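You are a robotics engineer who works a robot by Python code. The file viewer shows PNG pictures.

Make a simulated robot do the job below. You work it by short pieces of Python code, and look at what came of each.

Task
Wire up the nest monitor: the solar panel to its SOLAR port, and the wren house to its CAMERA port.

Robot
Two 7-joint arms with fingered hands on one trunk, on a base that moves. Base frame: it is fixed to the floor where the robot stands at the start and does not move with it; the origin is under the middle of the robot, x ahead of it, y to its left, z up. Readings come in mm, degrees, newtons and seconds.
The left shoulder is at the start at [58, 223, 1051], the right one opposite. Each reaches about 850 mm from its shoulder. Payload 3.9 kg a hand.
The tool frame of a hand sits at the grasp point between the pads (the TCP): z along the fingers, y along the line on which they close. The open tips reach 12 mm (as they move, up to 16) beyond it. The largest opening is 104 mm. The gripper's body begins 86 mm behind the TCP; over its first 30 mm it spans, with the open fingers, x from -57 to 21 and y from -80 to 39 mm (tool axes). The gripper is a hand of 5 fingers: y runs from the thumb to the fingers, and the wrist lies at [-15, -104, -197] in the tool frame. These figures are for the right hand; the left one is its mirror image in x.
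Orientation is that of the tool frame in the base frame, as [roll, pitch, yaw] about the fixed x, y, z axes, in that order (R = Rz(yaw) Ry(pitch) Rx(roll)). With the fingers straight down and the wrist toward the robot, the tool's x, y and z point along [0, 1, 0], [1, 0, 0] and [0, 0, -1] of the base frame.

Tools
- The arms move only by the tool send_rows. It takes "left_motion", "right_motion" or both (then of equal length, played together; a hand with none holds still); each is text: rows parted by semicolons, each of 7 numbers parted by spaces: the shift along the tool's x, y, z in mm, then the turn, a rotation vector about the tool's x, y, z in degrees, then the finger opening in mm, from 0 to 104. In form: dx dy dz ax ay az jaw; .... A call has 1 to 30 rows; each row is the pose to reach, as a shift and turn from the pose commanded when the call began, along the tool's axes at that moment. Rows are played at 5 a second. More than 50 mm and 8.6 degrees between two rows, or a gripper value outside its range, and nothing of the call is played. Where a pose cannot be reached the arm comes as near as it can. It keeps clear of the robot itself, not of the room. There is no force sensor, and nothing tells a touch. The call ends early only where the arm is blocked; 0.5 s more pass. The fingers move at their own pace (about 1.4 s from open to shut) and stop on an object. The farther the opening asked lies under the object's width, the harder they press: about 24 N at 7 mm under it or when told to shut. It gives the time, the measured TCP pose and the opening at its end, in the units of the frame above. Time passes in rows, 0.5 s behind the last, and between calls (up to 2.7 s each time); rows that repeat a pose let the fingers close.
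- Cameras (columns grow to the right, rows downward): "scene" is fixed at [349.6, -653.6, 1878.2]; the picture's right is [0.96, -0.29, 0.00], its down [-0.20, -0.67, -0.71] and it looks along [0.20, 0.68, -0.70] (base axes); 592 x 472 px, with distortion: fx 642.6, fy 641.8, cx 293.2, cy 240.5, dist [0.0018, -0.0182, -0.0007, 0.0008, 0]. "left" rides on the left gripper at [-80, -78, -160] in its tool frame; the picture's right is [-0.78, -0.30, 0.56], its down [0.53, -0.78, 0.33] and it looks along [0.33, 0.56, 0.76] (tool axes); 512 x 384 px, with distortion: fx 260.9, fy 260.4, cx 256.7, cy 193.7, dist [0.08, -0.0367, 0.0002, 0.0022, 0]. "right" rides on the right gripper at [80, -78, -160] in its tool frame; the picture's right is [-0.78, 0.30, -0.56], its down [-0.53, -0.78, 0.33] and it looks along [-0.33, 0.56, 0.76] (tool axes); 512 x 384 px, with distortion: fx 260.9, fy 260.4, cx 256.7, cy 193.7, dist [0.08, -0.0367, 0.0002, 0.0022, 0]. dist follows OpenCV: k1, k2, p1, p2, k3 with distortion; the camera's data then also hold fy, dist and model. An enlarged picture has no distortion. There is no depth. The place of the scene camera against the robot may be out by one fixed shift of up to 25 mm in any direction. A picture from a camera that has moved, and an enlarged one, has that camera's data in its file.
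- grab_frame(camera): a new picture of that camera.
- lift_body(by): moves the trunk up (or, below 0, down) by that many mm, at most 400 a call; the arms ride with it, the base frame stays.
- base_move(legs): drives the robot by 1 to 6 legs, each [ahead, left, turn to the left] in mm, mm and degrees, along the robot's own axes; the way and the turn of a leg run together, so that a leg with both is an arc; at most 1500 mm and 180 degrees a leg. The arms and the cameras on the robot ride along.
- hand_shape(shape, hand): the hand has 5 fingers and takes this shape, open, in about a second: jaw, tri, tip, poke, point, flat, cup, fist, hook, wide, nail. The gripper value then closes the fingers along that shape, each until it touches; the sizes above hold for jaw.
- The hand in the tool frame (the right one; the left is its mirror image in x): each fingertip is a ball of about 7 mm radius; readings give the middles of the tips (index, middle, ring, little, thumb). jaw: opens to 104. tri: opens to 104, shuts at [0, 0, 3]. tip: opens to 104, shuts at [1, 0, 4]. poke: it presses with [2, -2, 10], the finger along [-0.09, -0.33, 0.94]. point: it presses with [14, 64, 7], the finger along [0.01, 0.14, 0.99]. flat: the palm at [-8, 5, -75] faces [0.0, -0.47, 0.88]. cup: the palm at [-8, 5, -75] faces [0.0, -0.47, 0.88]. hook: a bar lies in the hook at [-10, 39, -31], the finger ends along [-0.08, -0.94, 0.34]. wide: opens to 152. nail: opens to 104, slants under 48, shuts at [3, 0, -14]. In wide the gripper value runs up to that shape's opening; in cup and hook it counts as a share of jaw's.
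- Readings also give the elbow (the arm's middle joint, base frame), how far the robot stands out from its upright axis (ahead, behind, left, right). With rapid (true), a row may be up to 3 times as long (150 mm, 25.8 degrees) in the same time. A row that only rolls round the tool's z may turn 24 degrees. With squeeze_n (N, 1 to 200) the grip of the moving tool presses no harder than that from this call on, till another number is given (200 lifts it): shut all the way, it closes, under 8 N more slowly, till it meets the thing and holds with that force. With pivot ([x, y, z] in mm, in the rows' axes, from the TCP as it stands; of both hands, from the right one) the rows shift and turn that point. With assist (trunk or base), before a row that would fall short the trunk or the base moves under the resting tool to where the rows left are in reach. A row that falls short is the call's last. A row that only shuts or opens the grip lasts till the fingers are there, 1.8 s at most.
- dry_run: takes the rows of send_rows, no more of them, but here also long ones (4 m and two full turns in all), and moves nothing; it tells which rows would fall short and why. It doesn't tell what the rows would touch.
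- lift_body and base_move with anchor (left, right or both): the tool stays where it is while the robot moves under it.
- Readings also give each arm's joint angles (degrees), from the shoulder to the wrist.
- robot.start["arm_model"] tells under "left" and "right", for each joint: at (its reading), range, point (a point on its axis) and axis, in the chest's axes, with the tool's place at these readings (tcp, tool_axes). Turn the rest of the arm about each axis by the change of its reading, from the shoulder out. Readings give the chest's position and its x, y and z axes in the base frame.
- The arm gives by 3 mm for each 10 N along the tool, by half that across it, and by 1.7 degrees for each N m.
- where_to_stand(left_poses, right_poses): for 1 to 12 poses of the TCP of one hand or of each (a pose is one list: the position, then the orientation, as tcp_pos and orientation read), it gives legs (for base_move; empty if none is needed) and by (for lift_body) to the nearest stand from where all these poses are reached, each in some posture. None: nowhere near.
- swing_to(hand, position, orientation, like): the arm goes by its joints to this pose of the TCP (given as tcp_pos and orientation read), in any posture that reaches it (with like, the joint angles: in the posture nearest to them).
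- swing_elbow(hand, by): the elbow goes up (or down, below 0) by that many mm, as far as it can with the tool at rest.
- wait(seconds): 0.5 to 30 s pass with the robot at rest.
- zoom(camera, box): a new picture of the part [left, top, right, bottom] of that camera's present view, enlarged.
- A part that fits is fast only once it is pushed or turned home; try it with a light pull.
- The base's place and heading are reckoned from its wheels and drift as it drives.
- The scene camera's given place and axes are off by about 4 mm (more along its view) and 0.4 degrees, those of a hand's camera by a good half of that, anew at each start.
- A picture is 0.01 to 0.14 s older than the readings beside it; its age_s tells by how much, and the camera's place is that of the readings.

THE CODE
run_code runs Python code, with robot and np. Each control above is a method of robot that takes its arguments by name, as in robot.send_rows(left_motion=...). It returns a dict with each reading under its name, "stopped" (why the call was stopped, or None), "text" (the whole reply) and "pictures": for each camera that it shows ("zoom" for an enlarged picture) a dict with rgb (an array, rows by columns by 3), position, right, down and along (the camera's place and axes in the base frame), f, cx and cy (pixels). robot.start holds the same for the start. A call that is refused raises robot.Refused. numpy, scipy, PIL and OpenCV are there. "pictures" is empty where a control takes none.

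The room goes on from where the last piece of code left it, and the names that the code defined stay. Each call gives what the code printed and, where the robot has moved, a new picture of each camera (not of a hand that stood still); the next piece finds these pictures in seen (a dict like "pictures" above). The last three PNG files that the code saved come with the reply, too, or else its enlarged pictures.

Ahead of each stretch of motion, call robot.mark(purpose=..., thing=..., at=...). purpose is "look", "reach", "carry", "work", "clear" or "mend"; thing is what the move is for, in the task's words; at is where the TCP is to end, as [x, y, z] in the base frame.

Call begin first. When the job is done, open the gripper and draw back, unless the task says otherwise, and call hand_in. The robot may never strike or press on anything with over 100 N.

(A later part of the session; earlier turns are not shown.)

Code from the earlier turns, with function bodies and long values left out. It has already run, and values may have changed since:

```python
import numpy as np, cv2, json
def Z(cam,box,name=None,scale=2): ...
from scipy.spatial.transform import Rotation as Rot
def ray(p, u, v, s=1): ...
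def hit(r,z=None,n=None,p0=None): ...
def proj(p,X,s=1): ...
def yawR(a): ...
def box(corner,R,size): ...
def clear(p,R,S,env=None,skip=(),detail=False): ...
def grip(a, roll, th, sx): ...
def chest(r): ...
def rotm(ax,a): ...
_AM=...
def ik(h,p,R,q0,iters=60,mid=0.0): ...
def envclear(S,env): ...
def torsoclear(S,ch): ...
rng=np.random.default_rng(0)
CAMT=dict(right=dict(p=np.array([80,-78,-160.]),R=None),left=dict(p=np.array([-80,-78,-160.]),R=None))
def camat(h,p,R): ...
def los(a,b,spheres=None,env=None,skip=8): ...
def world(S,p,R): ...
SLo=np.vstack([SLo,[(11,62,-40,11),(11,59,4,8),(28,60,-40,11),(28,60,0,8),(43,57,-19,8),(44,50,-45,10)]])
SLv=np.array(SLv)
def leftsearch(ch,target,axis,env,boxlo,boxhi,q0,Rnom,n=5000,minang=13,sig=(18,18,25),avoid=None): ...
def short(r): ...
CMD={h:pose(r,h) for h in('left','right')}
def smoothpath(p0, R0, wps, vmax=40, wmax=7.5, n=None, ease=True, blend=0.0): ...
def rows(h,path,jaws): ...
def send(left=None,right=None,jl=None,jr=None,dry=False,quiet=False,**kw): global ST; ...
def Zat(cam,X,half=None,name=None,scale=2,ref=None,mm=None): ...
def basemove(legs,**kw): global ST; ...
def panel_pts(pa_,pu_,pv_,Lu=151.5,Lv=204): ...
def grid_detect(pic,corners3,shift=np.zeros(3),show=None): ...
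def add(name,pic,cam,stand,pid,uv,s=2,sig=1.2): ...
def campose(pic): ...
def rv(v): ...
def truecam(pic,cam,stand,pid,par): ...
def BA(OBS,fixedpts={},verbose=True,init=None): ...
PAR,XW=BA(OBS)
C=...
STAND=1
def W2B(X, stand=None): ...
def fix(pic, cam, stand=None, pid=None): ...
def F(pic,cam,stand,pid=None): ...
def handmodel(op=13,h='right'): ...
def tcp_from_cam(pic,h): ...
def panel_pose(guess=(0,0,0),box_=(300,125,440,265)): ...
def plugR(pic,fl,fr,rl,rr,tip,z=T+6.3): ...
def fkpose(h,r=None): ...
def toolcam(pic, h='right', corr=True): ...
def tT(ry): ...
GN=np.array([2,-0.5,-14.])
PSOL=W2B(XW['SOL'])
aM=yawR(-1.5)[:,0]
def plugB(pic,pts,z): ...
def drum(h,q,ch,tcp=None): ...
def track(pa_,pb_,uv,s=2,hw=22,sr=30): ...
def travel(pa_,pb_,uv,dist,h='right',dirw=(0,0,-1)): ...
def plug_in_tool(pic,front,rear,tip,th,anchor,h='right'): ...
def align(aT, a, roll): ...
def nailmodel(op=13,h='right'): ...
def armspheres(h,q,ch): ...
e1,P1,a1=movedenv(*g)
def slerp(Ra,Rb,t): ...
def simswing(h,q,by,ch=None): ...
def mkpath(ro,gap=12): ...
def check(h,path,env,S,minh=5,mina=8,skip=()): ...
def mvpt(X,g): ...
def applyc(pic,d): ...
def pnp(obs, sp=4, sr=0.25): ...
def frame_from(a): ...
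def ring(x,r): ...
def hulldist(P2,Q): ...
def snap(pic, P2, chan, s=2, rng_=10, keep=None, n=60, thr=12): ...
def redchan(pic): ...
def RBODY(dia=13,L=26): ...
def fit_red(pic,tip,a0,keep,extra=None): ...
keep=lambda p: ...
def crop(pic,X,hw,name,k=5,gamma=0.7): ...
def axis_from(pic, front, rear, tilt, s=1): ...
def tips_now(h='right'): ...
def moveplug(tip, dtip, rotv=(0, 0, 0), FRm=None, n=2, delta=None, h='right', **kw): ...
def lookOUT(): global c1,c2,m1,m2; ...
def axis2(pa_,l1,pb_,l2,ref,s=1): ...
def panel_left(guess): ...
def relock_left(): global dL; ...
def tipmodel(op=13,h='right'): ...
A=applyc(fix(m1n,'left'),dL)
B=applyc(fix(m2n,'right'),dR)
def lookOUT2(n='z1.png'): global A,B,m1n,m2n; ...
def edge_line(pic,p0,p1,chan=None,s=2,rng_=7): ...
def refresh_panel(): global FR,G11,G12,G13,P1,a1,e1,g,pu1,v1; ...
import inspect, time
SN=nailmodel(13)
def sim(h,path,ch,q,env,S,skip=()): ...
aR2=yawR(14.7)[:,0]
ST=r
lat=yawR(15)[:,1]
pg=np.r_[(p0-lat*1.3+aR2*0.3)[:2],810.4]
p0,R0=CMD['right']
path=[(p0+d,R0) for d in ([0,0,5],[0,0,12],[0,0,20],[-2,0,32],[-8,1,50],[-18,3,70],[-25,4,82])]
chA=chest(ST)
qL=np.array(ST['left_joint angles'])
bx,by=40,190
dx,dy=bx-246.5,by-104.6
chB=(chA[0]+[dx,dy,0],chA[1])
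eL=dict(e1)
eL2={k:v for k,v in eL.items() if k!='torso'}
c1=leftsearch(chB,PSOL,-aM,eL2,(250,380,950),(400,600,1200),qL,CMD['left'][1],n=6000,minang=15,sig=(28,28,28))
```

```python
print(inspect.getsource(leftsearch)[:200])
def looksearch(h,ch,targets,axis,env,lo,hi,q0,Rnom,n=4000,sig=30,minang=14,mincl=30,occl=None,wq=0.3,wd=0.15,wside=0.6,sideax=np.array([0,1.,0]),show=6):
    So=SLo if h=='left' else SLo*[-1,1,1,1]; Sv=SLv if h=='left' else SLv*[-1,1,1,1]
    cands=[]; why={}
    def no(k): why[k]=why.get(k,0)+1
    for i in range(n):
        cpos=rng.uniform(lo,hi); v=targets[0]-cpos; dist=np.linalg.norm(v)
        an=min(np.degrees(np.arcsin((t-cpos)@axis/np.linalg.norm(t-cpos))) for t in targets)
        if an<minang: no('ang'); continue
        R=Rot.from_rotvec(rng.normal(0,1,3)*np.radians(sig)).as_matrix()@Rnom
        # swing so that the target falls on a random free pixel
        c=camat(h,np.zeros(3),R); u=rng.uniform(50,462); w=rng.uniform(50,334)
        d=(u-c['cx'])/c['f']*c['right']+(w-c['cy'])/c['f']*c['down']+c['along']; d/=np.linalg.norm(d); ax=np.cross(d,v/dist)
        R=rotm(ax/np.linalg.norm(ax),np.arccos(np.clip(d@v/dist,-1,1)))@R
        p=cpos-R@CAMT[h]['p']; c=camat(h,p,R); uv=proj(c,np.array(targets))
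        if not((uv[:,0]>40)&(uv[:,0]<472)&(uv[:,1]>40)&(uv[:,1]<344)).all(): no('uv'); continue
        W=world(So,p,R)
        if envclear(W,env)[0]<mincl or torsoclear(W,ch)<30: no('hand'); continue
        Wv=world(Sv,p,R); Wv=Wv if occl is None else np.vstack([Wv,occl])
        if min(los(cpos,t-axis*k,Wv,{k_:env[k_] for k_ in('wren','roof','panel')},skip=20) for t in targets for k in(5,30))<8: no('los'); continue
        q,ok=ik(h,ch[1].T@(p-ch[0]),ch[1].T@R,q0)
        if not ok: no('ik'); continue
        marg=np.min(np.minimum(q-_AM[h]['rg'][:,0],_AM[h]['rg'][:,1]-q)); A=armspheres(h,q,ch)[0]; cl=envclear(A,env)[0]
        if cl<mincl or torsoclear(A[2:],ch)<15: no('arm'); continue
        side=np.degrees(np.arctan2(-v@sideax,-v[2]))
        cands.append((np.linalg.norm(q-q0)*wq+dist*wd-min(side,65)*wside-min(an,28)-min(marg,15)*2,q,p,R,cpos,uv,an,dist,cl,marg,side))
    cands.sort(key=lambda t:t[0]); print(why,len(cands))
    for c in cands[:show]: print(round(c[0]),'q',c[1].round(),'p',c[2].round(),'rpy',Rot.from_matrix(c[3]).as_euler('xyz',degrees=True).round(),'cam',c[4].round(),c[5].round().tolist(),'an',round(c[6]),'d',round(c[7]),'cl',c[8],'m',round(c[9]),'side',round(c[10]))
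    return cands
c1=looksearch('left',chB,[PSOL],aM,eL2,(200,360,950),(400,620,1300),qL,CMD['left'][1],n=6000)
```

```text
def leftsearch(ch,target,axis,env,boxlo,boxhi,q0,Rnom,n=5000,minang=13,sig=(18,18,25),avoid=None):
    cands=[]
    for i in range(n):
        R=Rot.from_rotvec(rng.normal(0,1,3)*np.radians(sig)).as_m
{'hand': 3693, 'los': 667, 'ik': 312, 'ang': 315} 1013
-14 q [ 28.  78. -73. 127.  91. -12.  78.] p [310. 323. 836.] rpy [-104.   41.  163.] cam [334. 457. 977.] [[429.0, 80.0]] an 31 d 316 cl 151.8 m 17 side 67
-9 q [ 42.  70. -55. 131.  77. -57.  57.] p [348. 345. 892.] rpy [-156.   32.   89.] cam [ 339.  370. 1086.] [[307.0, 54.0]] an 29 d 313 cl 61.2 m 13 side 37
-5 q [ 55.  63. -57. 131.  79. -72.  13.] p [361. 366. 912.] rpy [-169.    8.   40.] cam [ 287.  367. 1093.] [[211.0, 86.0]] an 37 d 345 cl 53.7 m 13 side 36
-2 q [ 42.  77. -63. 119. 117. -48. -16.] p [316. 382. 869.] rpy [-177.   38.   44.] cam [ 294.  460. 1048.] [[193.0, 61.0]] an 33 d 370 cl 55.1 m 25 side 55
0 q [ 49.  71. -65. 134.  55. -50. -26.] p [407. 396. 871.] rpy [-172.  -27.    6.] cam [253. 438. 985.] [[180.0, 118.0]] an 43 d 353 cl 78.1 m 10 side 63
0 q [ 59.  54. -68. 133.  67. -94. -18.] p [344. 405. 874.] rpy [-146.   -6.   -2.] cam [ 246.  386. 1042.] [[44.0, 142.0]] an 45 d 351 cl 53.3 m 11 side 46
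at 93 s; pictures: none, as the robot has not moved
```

```python
def shiftenv(env,d,tag): return {k+tag:dict(c=v['c']+d,R=v['R'],h=v['h']) for k,v in env.items()}
PCAM=np.array([487.2,134.5,866.6]); PW=np.array([476.3,422.8,866.5]); aW=yawR(1.4)[:,0]
eL3=dict(eL2)
sub={k:e1[k] for k in('monitor','wren','roof','table')}
for f_ in (0.5,1.0): eL3.update(shiftenv(sub,np.array([dx,dy,0])*f_,'_%g'%f_))
c1=looksearch('left',chB,[PSOL,PCAM],aM,eL3,(20,380,950),(300,700,1350),qL,CMD['left'][1],n=9000,sig=35,show=12,wd=0.1)
s3=fix(Z('scene',[215,255,313,333],'s3.png'),'scene'); print(proj(s3,np.array([PSOL,PCAM]),2))
```

```text
{'hand': 5717, 'uv': 1222, 'los': 876, 'ik': 423} 762
-1 q [ 83.  75. -37. 125. 101. -98.  21.] p [ 367.  483. 1147.] rpy [-174.   -2.   59.] cam [ 267.  442. 1311.] [[374.0, 82.0], [397.0, 45.0]] an 23 d 550 cl 89.4 m 17 side 28
1 q [ 80.  71. -35. 130. 102. -93.  51.] p [ 358.  415. 1142.] rpy [-175.   15.   76.] cam [ 286.  398. 1324.] [[352.0, 151.0], [382.0, 128.0]] an 22 d 537 cl 75.2 m 14 side 23
2 q [ 80.  83. -31. 129. 108. -86.  16.] p [ 355.  470. 1172.] rpy [174.  -1.  56.] cam [ 230.  456. 1322.] [[376.0, 134.0], [394.0, 104.0]] an 26 d 581 cl 114.8 m 15 side 29
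4 q [ 76.  87. -30. 129. 107. -78.  25.] p [ 366.  468. 1176.] rpy [171.   7.  64.] cam [ 244.  458. 1329.] [[396.0, 165.0], [420.0, 138.0]] an 24 d 582 cl 126.2 m 15 side 29
5 q [ 71.  71. -34. 131.  93. -53.   4.] p [ 435.  353. 1191.] rpy [147. -10.  39.] cam [ 265.  414. 1266.] [[457.0, 276.0], [463.0, 236.0]] an 25 d 504 cl 67.1 m 13 side 28
5 q [ 69.  66. -32. 130.  92. -57.  35.] p [ 426.  326. 1189.] rpy [150.  20.  48.] cam [ 288.  394. 1310.] [[351.0, 323.0], [374.0, 294.0]] an 22 d 523 cl 44.7 m 14 side 23
5 q [ 99.  54. -34. 128.  98. -97.  10.] p [ 366.  369. 1245.] rpy [171. -25.  32.] cam [ 198.  385. 1344.] [[403.0, 177.0], [401.0, 143.0]] an 29 d 587 cl 69.0 m 16 side 21
5 q [ 76.  66. -34. 123.  93. -66.  13.] p [ 456.  378. 1204.] rpy [153.  -1.  46.] cam [ 296.  419. 1309.] [[447.0, 266.0], [461.0, 230.0]] an 21 d 529 cl 51.8 m 21 side 26
5 q [ 76.  78. -31. 126. 100. -65.  -3.] p [ 426.  428. 1205.] rpy [156. -14.  42.] cam [ 255.  458. 1296.] [[458.0, 194.0], [465.0, 158.0]] an 24 d 550 cl 95.7 m 18 side 31
6 q [ 82.  61. -34. 123.  98. -75.   7.] p [ 424.  355. 1213.] rpy [159.  -7.  36.] cam [ 270.  408. 1321.] [[409.0, 249.0], [414.0, 214.0]] an 23 d 544 cl 41.1 m 21 side 24
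6 q [ 74.  86. -34. 126. 113. -75. -18.] p [ 378.  470. 1151.] rpy [173. -13.  31.] cam [ 230.  497. 1277.] [[347.0, 134.0], [349.0, 104.0]] an 26 d 567 cl 120.8 m 18 side 36
6 q [ 77.  65. -31. 125.  96. -70.  33.] p [ 423.  357. 1217.] rpy [156.  16.  52.] cam [ 285.  406. 1347.] [[373.0, 294.0], [393.0, 267.0]] an 21 d 559 cl 49.1 m 19 side 23
[[408.66 390.17]
 [497.97 699.12]]
at 93 s; pictures: s3.png
```

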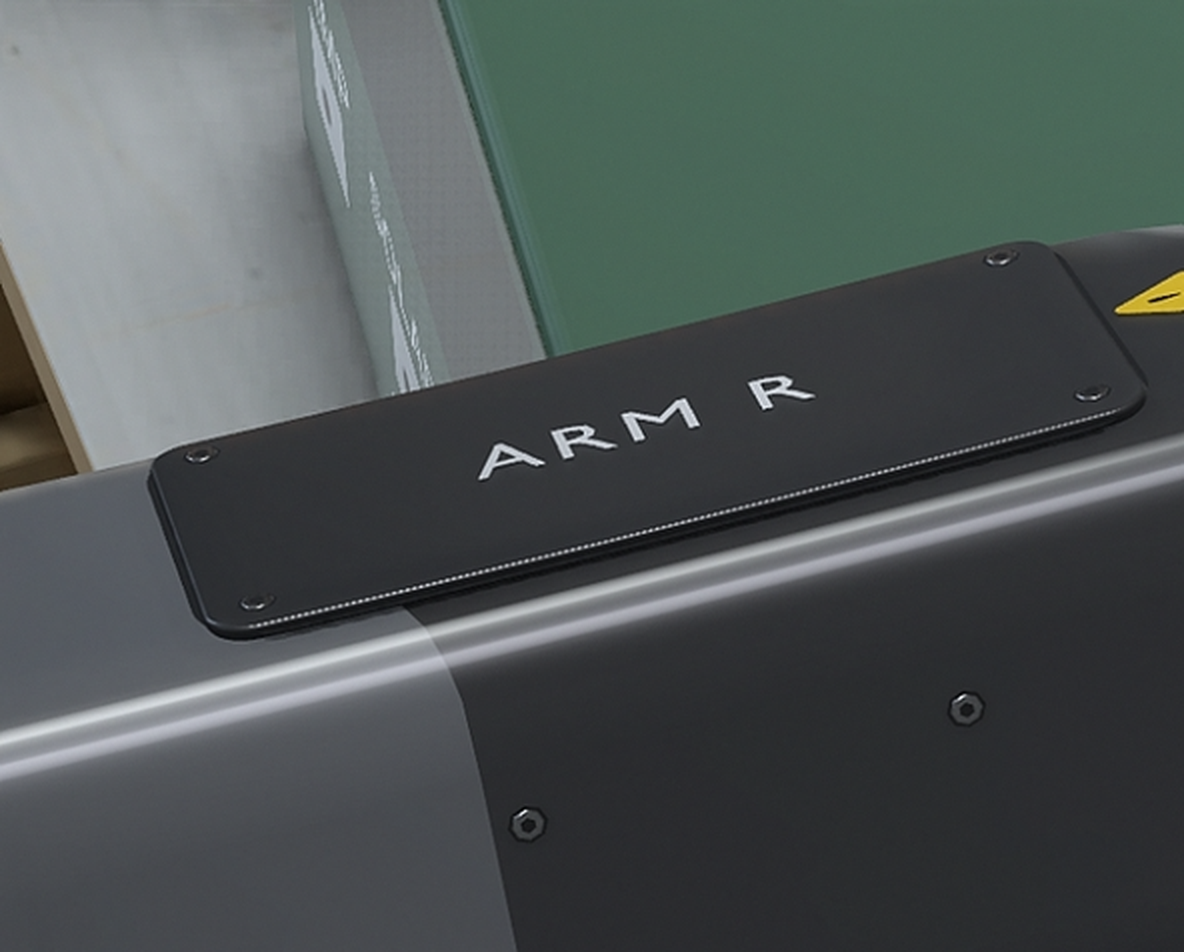

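```python
pL=c1[0][2]-[dx,dy,0]; RL=c1[0][3]
Rh=grip(aM,30,20,1); Ph=np.array([680,125,1078.])
p0,R0=CMD['right']
pr=smoothpath(p0,R0,[(np.array([775,35,965.]),slerp(R0,Rh,0.45)),(np.array([715,85,1050.]),slerp(R0,Rh,0.85)),(Ph,Rh)],vmax=26,blend=1.0)
pl=smoothpath(*CMD['left'],[(pL,RL)],n=len(pr))
ok1=check('right',pr,e1,SN); ok2=check('left',pl,e1,SLo)
print(min(np.linalg.norm(world(SN,*a)[:,None,:3]-world(SLo,*b)[None,:,:3],axis=2).min() for a,b in zip(pr,pl)))
if ok1 and ok2: send(right=pr,left=pl,jr=0,squeeze_n=7.5)
k3=Z('right',[206,175,334,271],'k3.png')
s3=Z('scene',[230,180,490,388],'s3.png')
```

```text
check right True n 12 ik True hand (53.9, 'monitor', [-45.0, 15.0, -33.0], 9) arm (91.7, 'monitor', 0) margin 17 torso 139.4 q_end [113.  13. -91. 101. -86.  98.   9.] elbow [ 568. -174. 1281.]
check left True n 12 ik True hand (29.9, 'wren', [-0.0, -59.0, 2.0], 0) arm (71.3, 'roof', 0) margin 10 torso 181.5 q_end [ 83.  75. -36. 125. 101. -99.  21.] elbow [ 365.  640. 1166.]
225.7426390687702
left t 95.8 pos [ 573.   397.4 1146.6] err [-0.49 -0.04 -0.52] ang err [-0.06 -0.12  0.06] open 103.5 q [82.1, 74.6, -35.4, 125.6, 101.2, -98.7, 20.9] elbow [363.6, 641.2, 1167.8]
right t 95.8 pos [ 680.   123.  1079.7] err [ 0.  -2.   1.7] ang err [-0.3  -0.21  0.33] open 6.9 q [112.8, 13.5, -90.4, 101.8, -86.1, 98.6, 9.1] elbow [569.5, -176.3, 1277.6]
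["left joints allow a turn about the tool's z of: [180.0, -160.0]", "right joints allow a turn about the tool's z of: [180.0, -250.0]"]
at 96 s; pictures: scene, right, left, k3.png, s3.png
```

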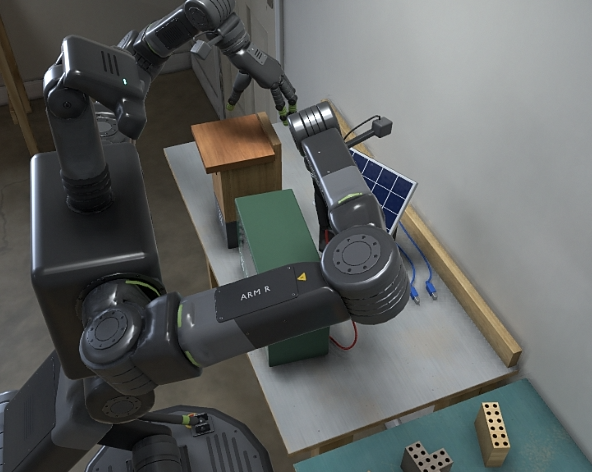

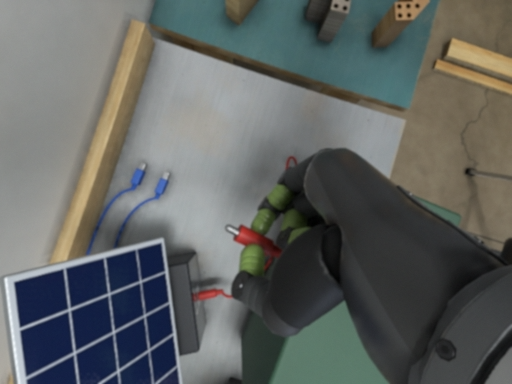

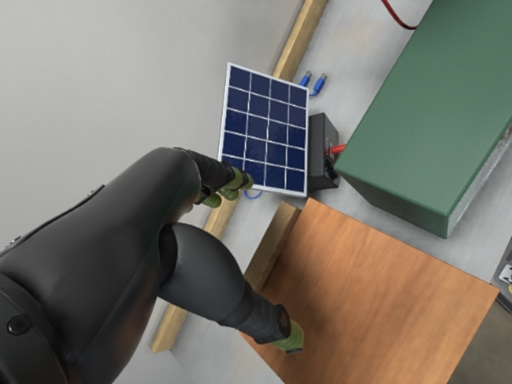

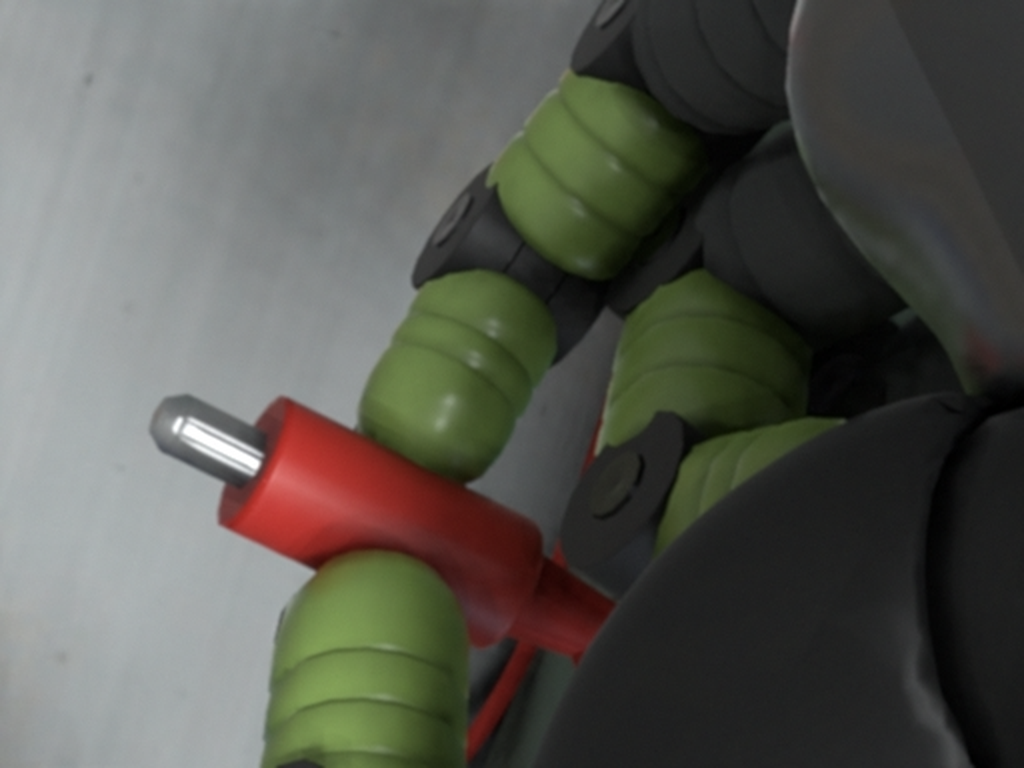

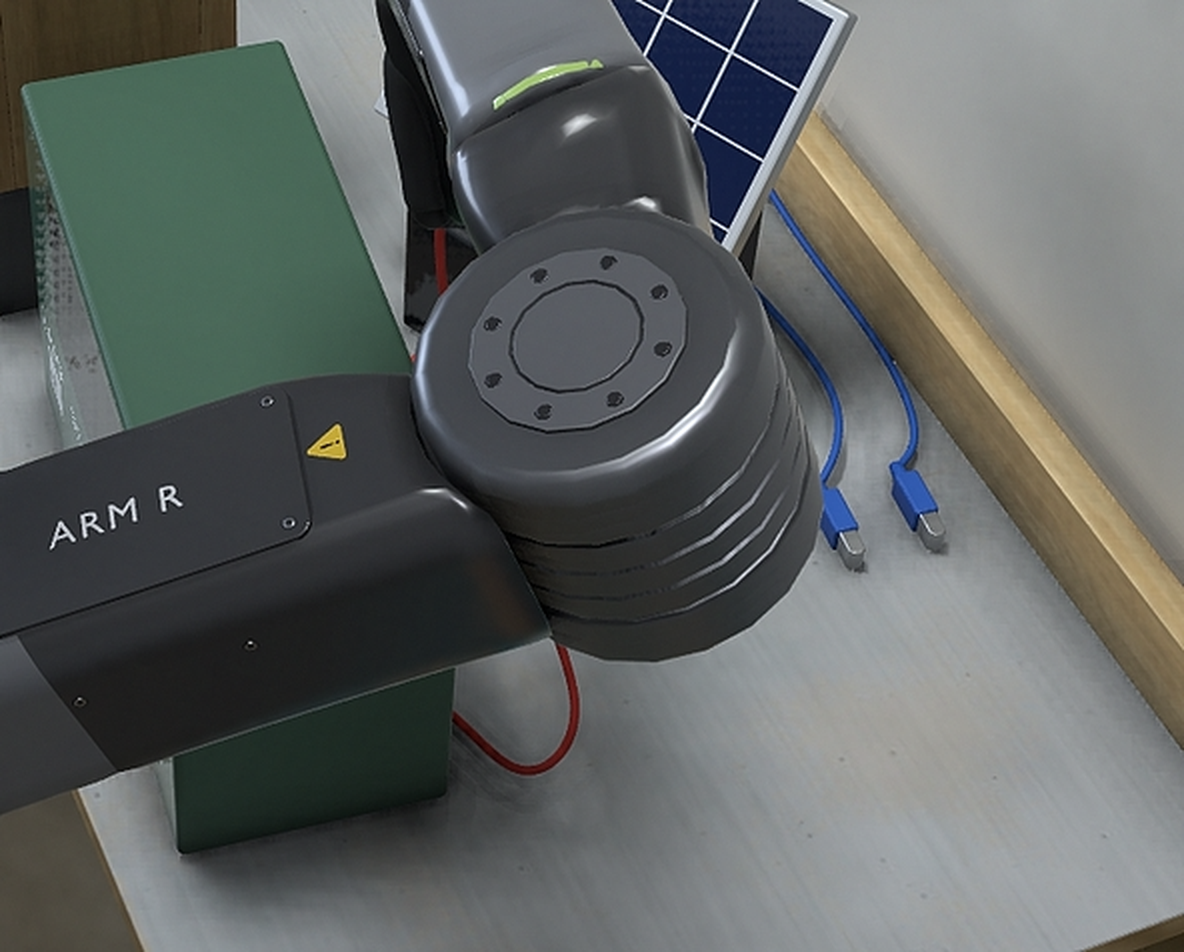

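```python
chA=chest(ST); qA=np.array(ST['right_joint angles']); qL=np.array(ST['left_joint angles']); Ph,Rh=CMD['right']
Ri=grip(aM,30,18,1); pi=PSOL-aM*24-Ri@GN
for bx,by in ((0,235),(-20,250),(0,265),(20,250)):
    dx,dy=bx-246.5,by-104.6; chB=(chA[0]+[dx,dy,0],chA[1])
    w=[];wl=[]
    for d in [np.array([-50*t,dy*t,0]) for t in np.linspace(0,1,6)]+[np.array([-50+(dx+50)*t,dy,0]) for t in np.linspace(0,1,10)]:
        w.append(clear(Ph+d,Rh,SN,e1)[:2]); wl.append(clear(CMD['left'][0]+d,CMD['left'][1],SLo,e1)[:2])
    q3,d=sim('right',smoothpath(Ph+[dx,dy,0],Rh,[(np.array([350,290,1040.]),Ri),(np.array([370,240,920.]),Ri),(pi+[-30,0,0],Ri)],blend=0.9),chB,qA,e1,SN)
    cl=camat('left',CMD['left'][0]+[dx,dy,0],CMD['left'][1]); uv=proj(cl,PSOL)[0]
    print(bx,by,min(w),min(wl),d,'leftcam',cl['position'].round(),uv.round())
```

```text
0 235 (51.4, 'monitor') (38.4, 'wren') {'ok': True, 'hand': (23.2, 'monitor', 9), 'arm': (85.9, 'monitor', 9), 'm': 17, 'torso': 119.1, 'q': [93.0, 18.0, -110.0, 106.0, -109.0, 79.0, 14.0], 'elb': [335.0, -72.0, 1168.0]} leftcam [ 227.  487. 1311.] [366.  56.]
-20 250 (51.4, 'monitor') (38.4, 'wren') {'ok': True, 'hand': (23.2, 'monitor', 8), 'arm': (85.9, 'monitor', 8), 'm': 17, 'torso': 139.0, 'q': [93.0, 20.0, -109.0, 103.0, -109.0, 79.0, 9.0], 'elb': [311.0, -70.0, 1165.0]} leftcam [ 207.  502. 1311.] [360.  47.]
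0 265 (49.8, 'roof') (38.4, 'wren') {'ok': True, 'hand': (23.2, 'monitor', 9), 'arm': (85.9, 'monitor', 9), 'm': 17, 'torso': 119.1, 'q': [93.0, 23.0, -110.0, 109.0, -111.0, 79.0, 12.0], 'elb': [325.0, -72.0, 1166.0]} leftcam [ 227.  517. 1311.] [375.  40.]
20 250 (51.4, 'monitor') (38.4, 'wren') {'ok': True, 'hand': (23.2, 'monitor', 9), 'arm': (85.9, 'monitor', 9), 'm': 17, 'torso': 99.4, 'q': [94.0, 21.0, -111.0, 112.0, -111.0, 80.0, 17.0], 'elb': [350.0, -73.0, 1169.0]} leftcam [ 247.  502. 1311.] [381.  49.]
at 96 s; pictures: none, as the robot has not moved
```

```python
CMDA={h:CMD[h] for h in CMD}
r=basemove([[-60,110,0],[-186,25,0]])
s3=Z('scene',[170,150,430,358],'s3.png')
```

```text
time_s: 99.4
left_tcp_pos: [324.1, 534.6, 1146.9]
left_orientation: [-174.7, -2.2, 59.2]
left_opening: 103.5
left_shape: jaw
left_fingertips: [[-5.4, 58.5, 2.7], [11.3, 58.9, 3.6], [28.2, 59.6, -0.5], [42.6, 57.1, -19.0], [-0.3, -58.9, 1.6]]
left_joint angles: [82.1, 74.7, -35.3, 125.6, 101.3, -98.7, 20.9]
left_elbow: [117.6, 774.0, 1168.0]
right_tcp_pos: [431.3, 260.5, 1079.3]
right_orientation: [-148.6, -17.4, -11.3]
right_opening: 7.0
right_shape: nail
right_fingertips: [[3.5, 10.5, -13.3], [-7.4, -3.1, -54.2], [-24.8, -5.3, -61.6], [-36.9, -6.5, -66.0], [3.1, -13.3, -14.5]]
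right_joint angles: [112.7, 13.5, -90.4, 101.7, -86.1, 98.5, 9.3]
right_elbow: [321.2, -40.2, 1279.3]
robot x, y, heading: [-5.1, 239.8, 0.1]
chest position: [-23.0, 241.3, 1169.2]
chest axes: [[0.9991, 0.0019, -0.0428], [-0.002, 1.0, -0.0018], [0.0428, 0.0019, 0.9991]]
at 100 s; pictures: scene, right, left, s3.png
```

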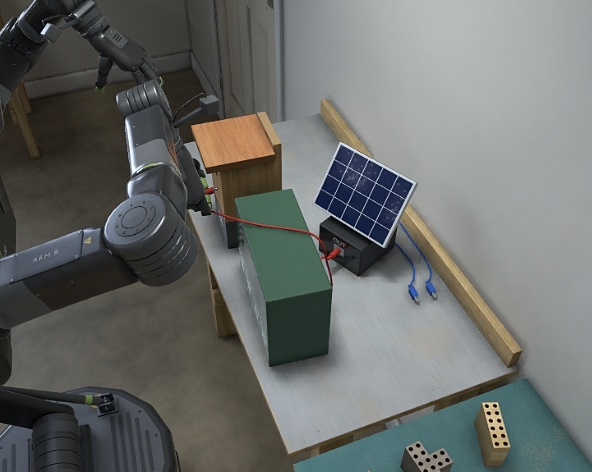

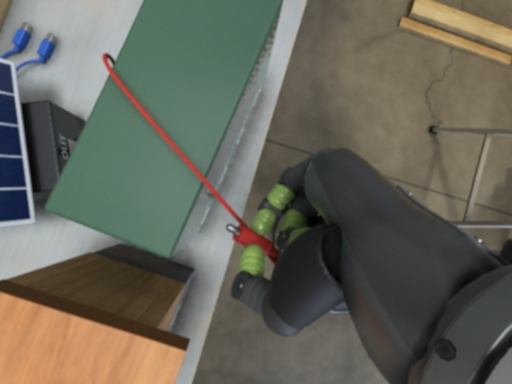

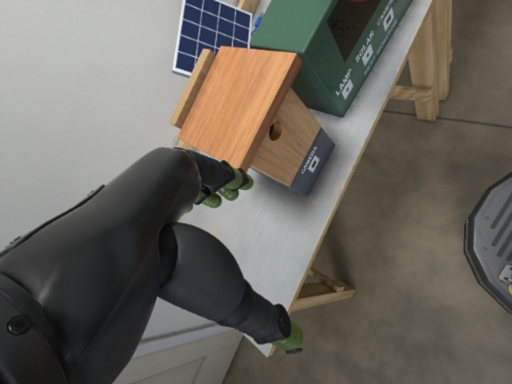

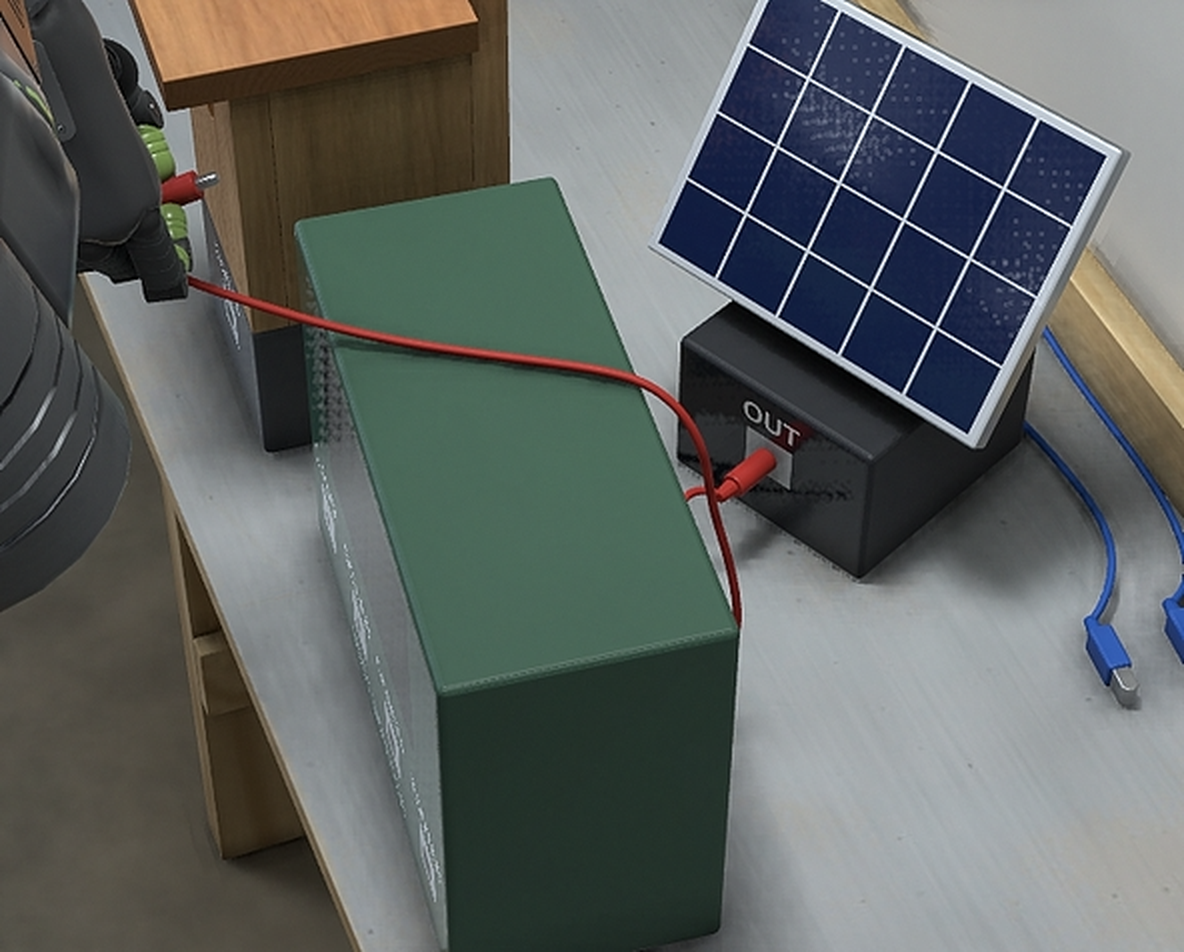

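```python
k3=Z('right',[206,175,334,271],'k3.png')
l3=Z('left',[322,10,420,84],'l3.png')
l4=Z('left',[270,120,356,184],'l4.png')
print(proj(fix(l3,'left'),np.array([PSOL,PCAM]),2),proj(fix(l4,'left'),PW,2))
```

```text
[[464.9  476.34]
 [670.28 117.06]] [[509.15 544.16]]
at 100 s; pictures: k3.png, l3.png, l4.png
```

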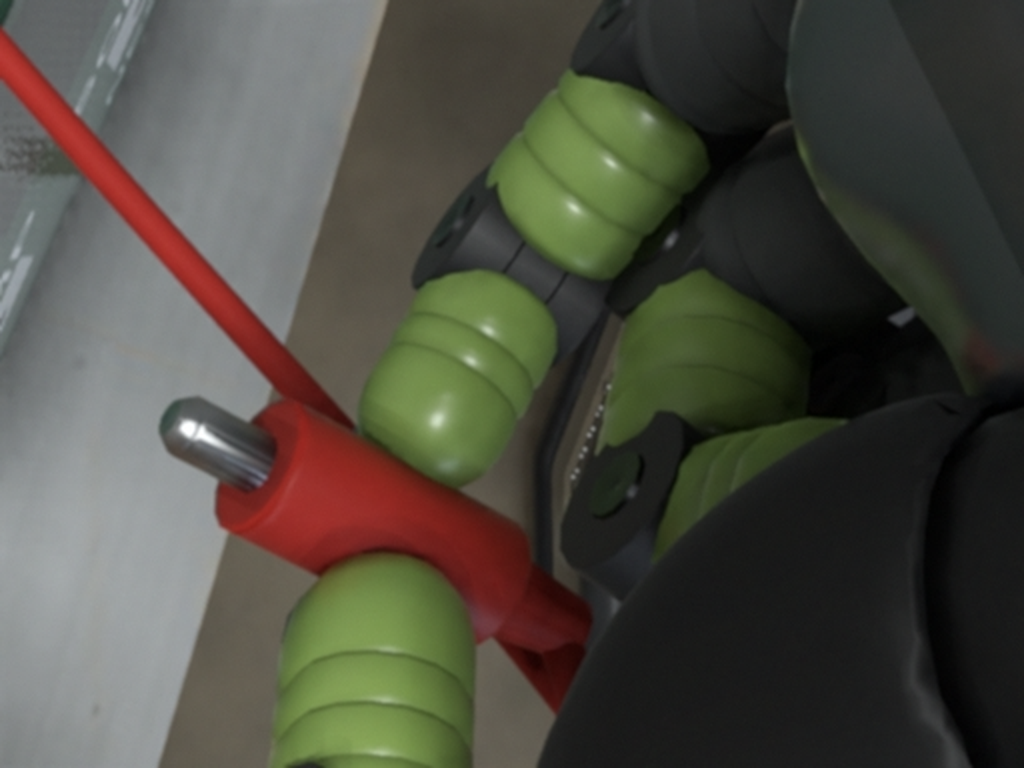

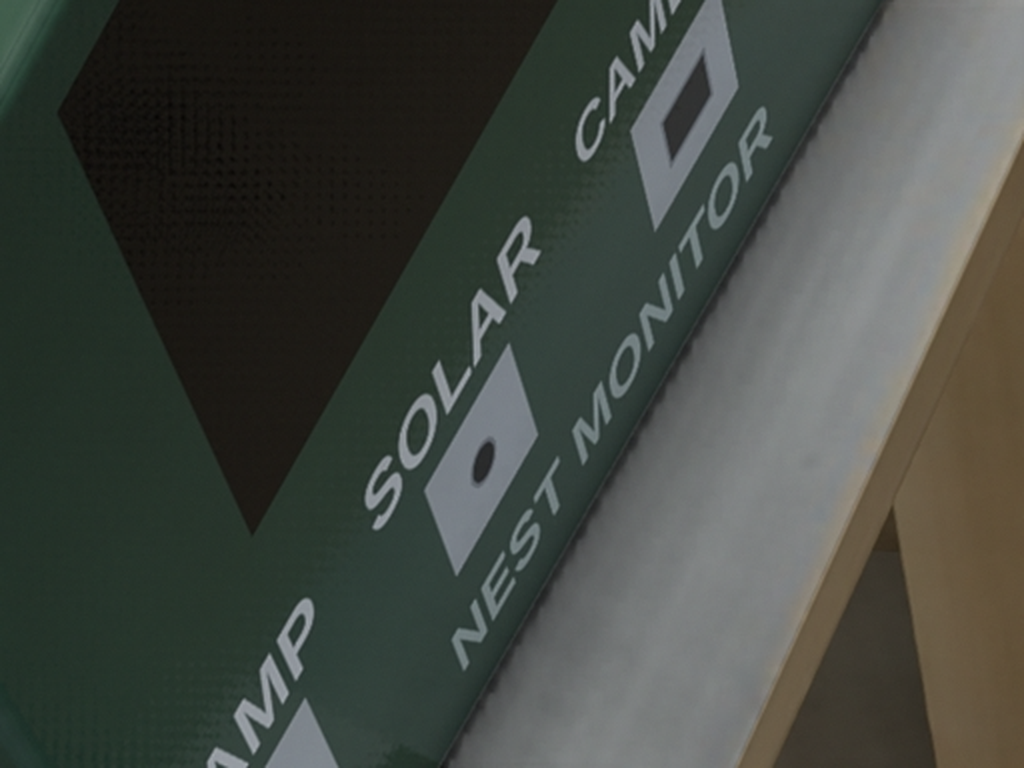

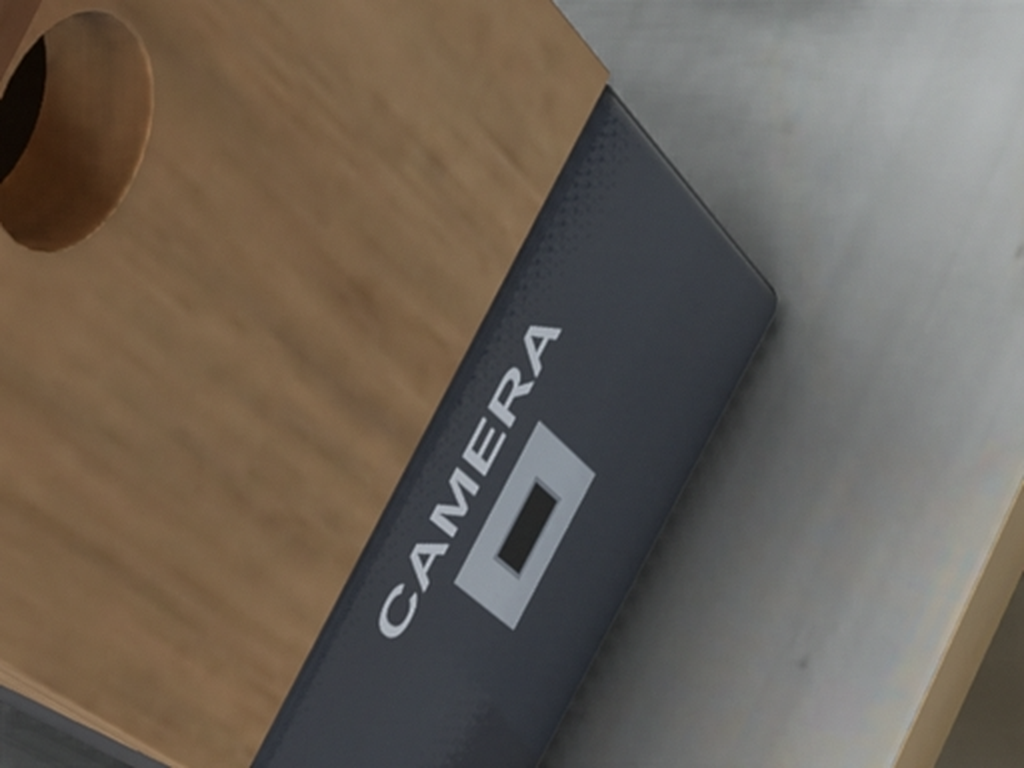

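```python
L3=fix(l3,'left'); L4=fix(l4,'left')
obs=[(PSOL,hit(ray(L3,484,462,2),866.7)),(PCAM,hit(ray(L3,687,111,2),866.7)),(PW,hit(ray(L4,528,527,2),866.7))]
for a,b in obs: print(a,b,b-a)
kk=Z('right',[20,120,220,270],'kk.png'); KK=fix(kk,'right')
mb=e1['monitor']; cs=np.array([mb['c']+mb['R']@(mb['h']*np.array(s)) for s in([-1,1,1],[1,1,1])]); print(cs,proj(KK,cs,2),proj(KK,PSOL,2))
# plug tilt from the front-face ellipse and length
tc=toolcam(k3)
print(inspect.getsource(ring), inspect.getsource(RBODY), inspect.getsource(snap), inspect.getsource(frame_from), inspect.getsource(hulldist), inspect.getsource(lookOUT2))
```

```text
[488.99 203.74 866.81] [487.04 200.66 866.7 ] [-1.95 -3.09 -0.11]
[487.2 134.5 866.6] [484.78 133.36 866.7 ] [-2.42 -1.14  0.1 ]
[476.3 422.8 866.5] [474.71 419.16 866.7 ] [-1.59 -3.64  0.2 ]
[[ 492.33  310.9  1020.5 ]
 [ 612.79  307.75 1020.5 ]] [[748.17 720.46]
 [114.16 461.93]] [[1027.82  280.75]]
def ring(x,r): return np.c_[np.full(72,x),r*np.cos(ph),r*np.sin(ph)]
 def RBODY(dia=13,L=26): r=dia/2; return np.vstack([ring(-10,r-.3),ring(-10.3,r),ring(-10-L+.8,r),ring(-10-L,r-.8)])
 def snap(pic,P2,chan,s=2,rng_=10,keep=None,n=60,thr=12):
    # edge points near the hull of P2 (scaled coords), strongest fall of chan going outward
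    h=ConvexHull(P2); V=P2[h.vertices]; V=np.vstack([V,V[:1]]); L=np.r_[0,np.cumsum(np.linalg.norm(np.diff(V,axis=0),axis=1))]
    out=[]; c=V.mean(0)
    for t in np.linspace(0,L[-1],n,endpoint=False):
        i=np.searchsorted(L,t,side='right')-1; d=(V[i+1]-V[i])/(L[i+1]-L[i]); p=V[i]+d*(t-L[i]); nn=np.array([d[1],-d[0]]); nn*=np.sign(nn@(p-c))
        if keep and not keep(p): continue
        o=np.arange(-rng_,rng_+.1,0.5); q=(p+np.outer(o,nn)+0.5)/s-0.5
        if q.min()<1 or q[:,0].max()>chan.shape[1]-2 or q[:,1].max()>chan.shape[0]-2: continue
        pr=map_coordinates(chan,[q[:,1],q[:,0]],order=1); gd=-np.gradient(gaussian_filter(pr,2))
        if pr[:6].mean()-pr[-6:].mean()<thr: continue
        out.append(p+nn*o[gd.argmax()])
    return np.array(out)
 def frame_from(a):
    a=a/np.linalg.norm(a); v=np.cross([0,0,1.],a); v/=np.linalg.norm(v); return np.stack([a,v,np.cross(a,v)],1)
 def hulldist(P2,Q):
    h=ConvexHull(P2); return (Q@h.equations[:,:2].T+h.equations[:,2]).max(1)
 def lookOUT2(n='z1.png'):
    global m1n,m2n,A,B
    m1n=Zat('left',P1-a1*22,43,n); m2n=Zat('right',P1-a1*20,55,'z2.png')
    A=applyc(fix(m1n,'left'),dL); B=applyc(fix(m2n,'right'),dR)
at 100 s; pictures: kk.png
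```

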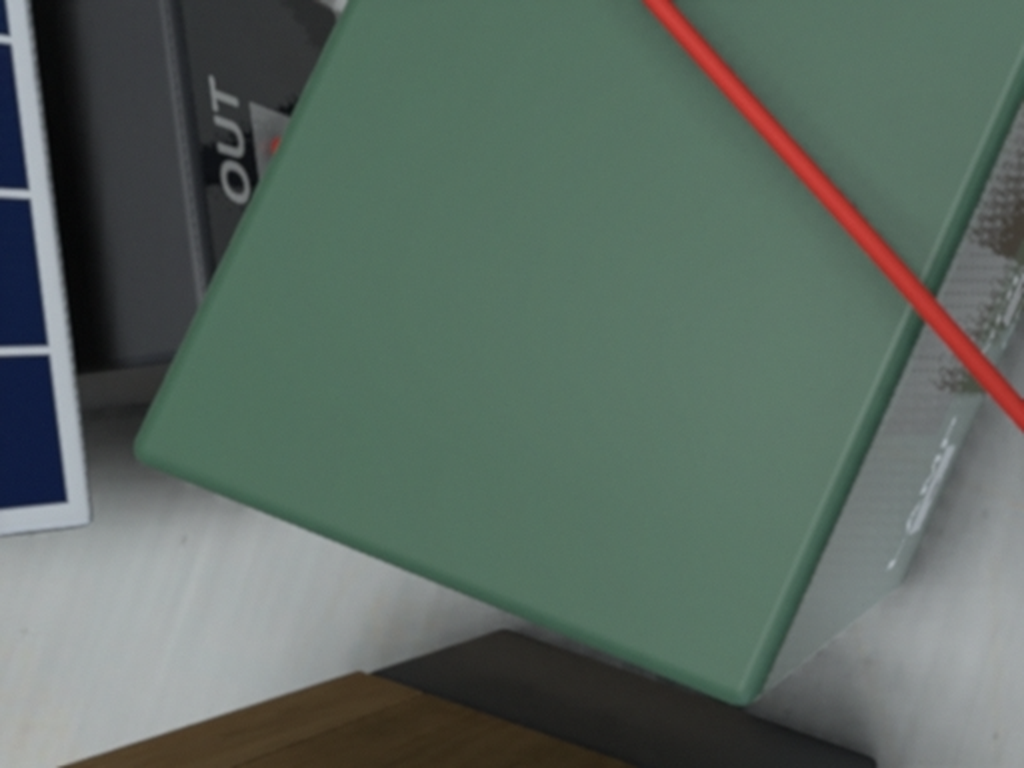

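```python
def restand(d):
    global STAND,e1,PSOL,PCAM,PW,P1
    d=np.array([d[0],d[1],0.]); old=PAR['st%d'%STAND]; STAND+=1; PAR['st%d'%STAND]=old-d
    e1={k:dict(c=v['c']+d,R=v['R'],h=v['h']) for k,v in e1.items()}; PSOL=PSOL+d; PCAM=PCAM+d; PW=PW+d; P1=P1+d
restand((-2.0,-3.2)); PCAM=np.array([485.0,131.8,866.6]); print(PSOL,PCAM,PW,PAR['st2'])
chB=chest(ST); qB=np.array(ST['right_joint angles']); p0,R0=CMD['right']
Ri=grip(aM,30,22,1); pi=PSOL-aM*22-Ri@GN
for yw in (0,-15,-30):
    Ry=yawR(yw)@Ri
    wps=[(np.array([315,305,1048.]),Ri),(np.array([385,205,1020.]),Ry),(np.array([425,172,930.]),Ry),(pi+[-22,-12,8],slerp(Ry,Ri,0.7)),(pi+[-16,0,0],Ri)]
    pr=smoothpath(p0,R0,wps,vmax=30,blend=1.2)
    print(yw,len(pr),sim('right',pr,chB,qB,e1,SN)[1])
```

```text
[486.99 200.54 866.81] [485.  131.8 866.6] [474.3 419.6 866.5] [-0.68  0.49  0.04]
0 17 {'ok': True, 'hand': (22.3, 'monitor', 16), 'arm': (80.3, 'monitor', 16), 'm': 17, 'torso': 84.3, 'q': [92.0, 20.0, -109.0, 106.0, -114.0, 81.0, 15.0], 'elb': [330.0, -73.0, 1158.0]}
-15 17 {'ok': True, 'hand': (22.3, 'monitor', 16), 'arm': (80.3, 'monitor', 16), 'm': 17, 'torso': 84.2, 'q': [94.0, 19.0, -111.0, 106.0, -113.0, 79.0, 16.0], 'elb': [331.0, -70.0, 1168.0]}
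-30 18 {'ok': True, 'hand': (22.3, 'monitor', 17), 'arm': (80.3, 'monitor', 17), 'm': 16, 'torso': 84.4, 'q': [95.0, 18.0, -113.0, 106.0, -111.0, 77.0, 17.0], 'elb': [332.0, -66.0, 1177.0]}
at 100 s; pictures: none, as the robot has not moved
```

```python
Ry=yawR(-20)@Ri
wps=[(np.array([315,305,1048.]),Ri),(np.array([385,205,1020.]),Ry),(np.array([425,172,930.]),Ry),(pi+[-24,-12,8],slerp(Ry,Ri,0.7)),(pi+[-18,0,0],Ri)]
pr=smoothpath(p0,R0,wps,vmax=27,blend=1.2)
if check('right',pr,e1,SN): send(right=pr,jr=0)
def lookSOL(hl=43,hr=55,hs=49):
    global A,B,C
    A=fix(Zat('left',PSOL-aM*20,hl,'z1.png'),'left'); B=fix(Zat('right',PSOL-aM*20,hr,'z2.png'),'right')
    u,v=proj(fix(robot.grab_frame(camera='scene')['pictures']['scene'],'scene'),PSOL-aM*20)[0]
    C=fix(Z('scene',[int(u-hs),int(v-hs*0.797),int(u+hs),int(v+hs*0.797)],'z3.png'),'scene')
lookSOL(60,70,60)
```

```text
check right True n 18 ik True hand (23.3, 'monitor', [83.0, -86.0, -168.0], 17) arm (82.2, 'monitor', 17) margin 17 torso 82.8 q_end [  94.   19. -112.  106. -112.   78.   17.] elbow [ 332.  -69. 1172.]
right t 104.3 pos [452.8 205.9 854.8] err [ 2.24 -1.56  0.13] ang err [-0.16  0.17 -0.25] open 0.0 q [94.5, 18.7, -111.6, 106.3, -112.0, 79.0, 17.1] elbow [336.3, -73.5, 1171.3]
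["right joints allow a turn about the tool's z of: [360.0, -70.0]"]
at 104 s; pictures: scene, right, z1.png, z2.png, z3.png
```

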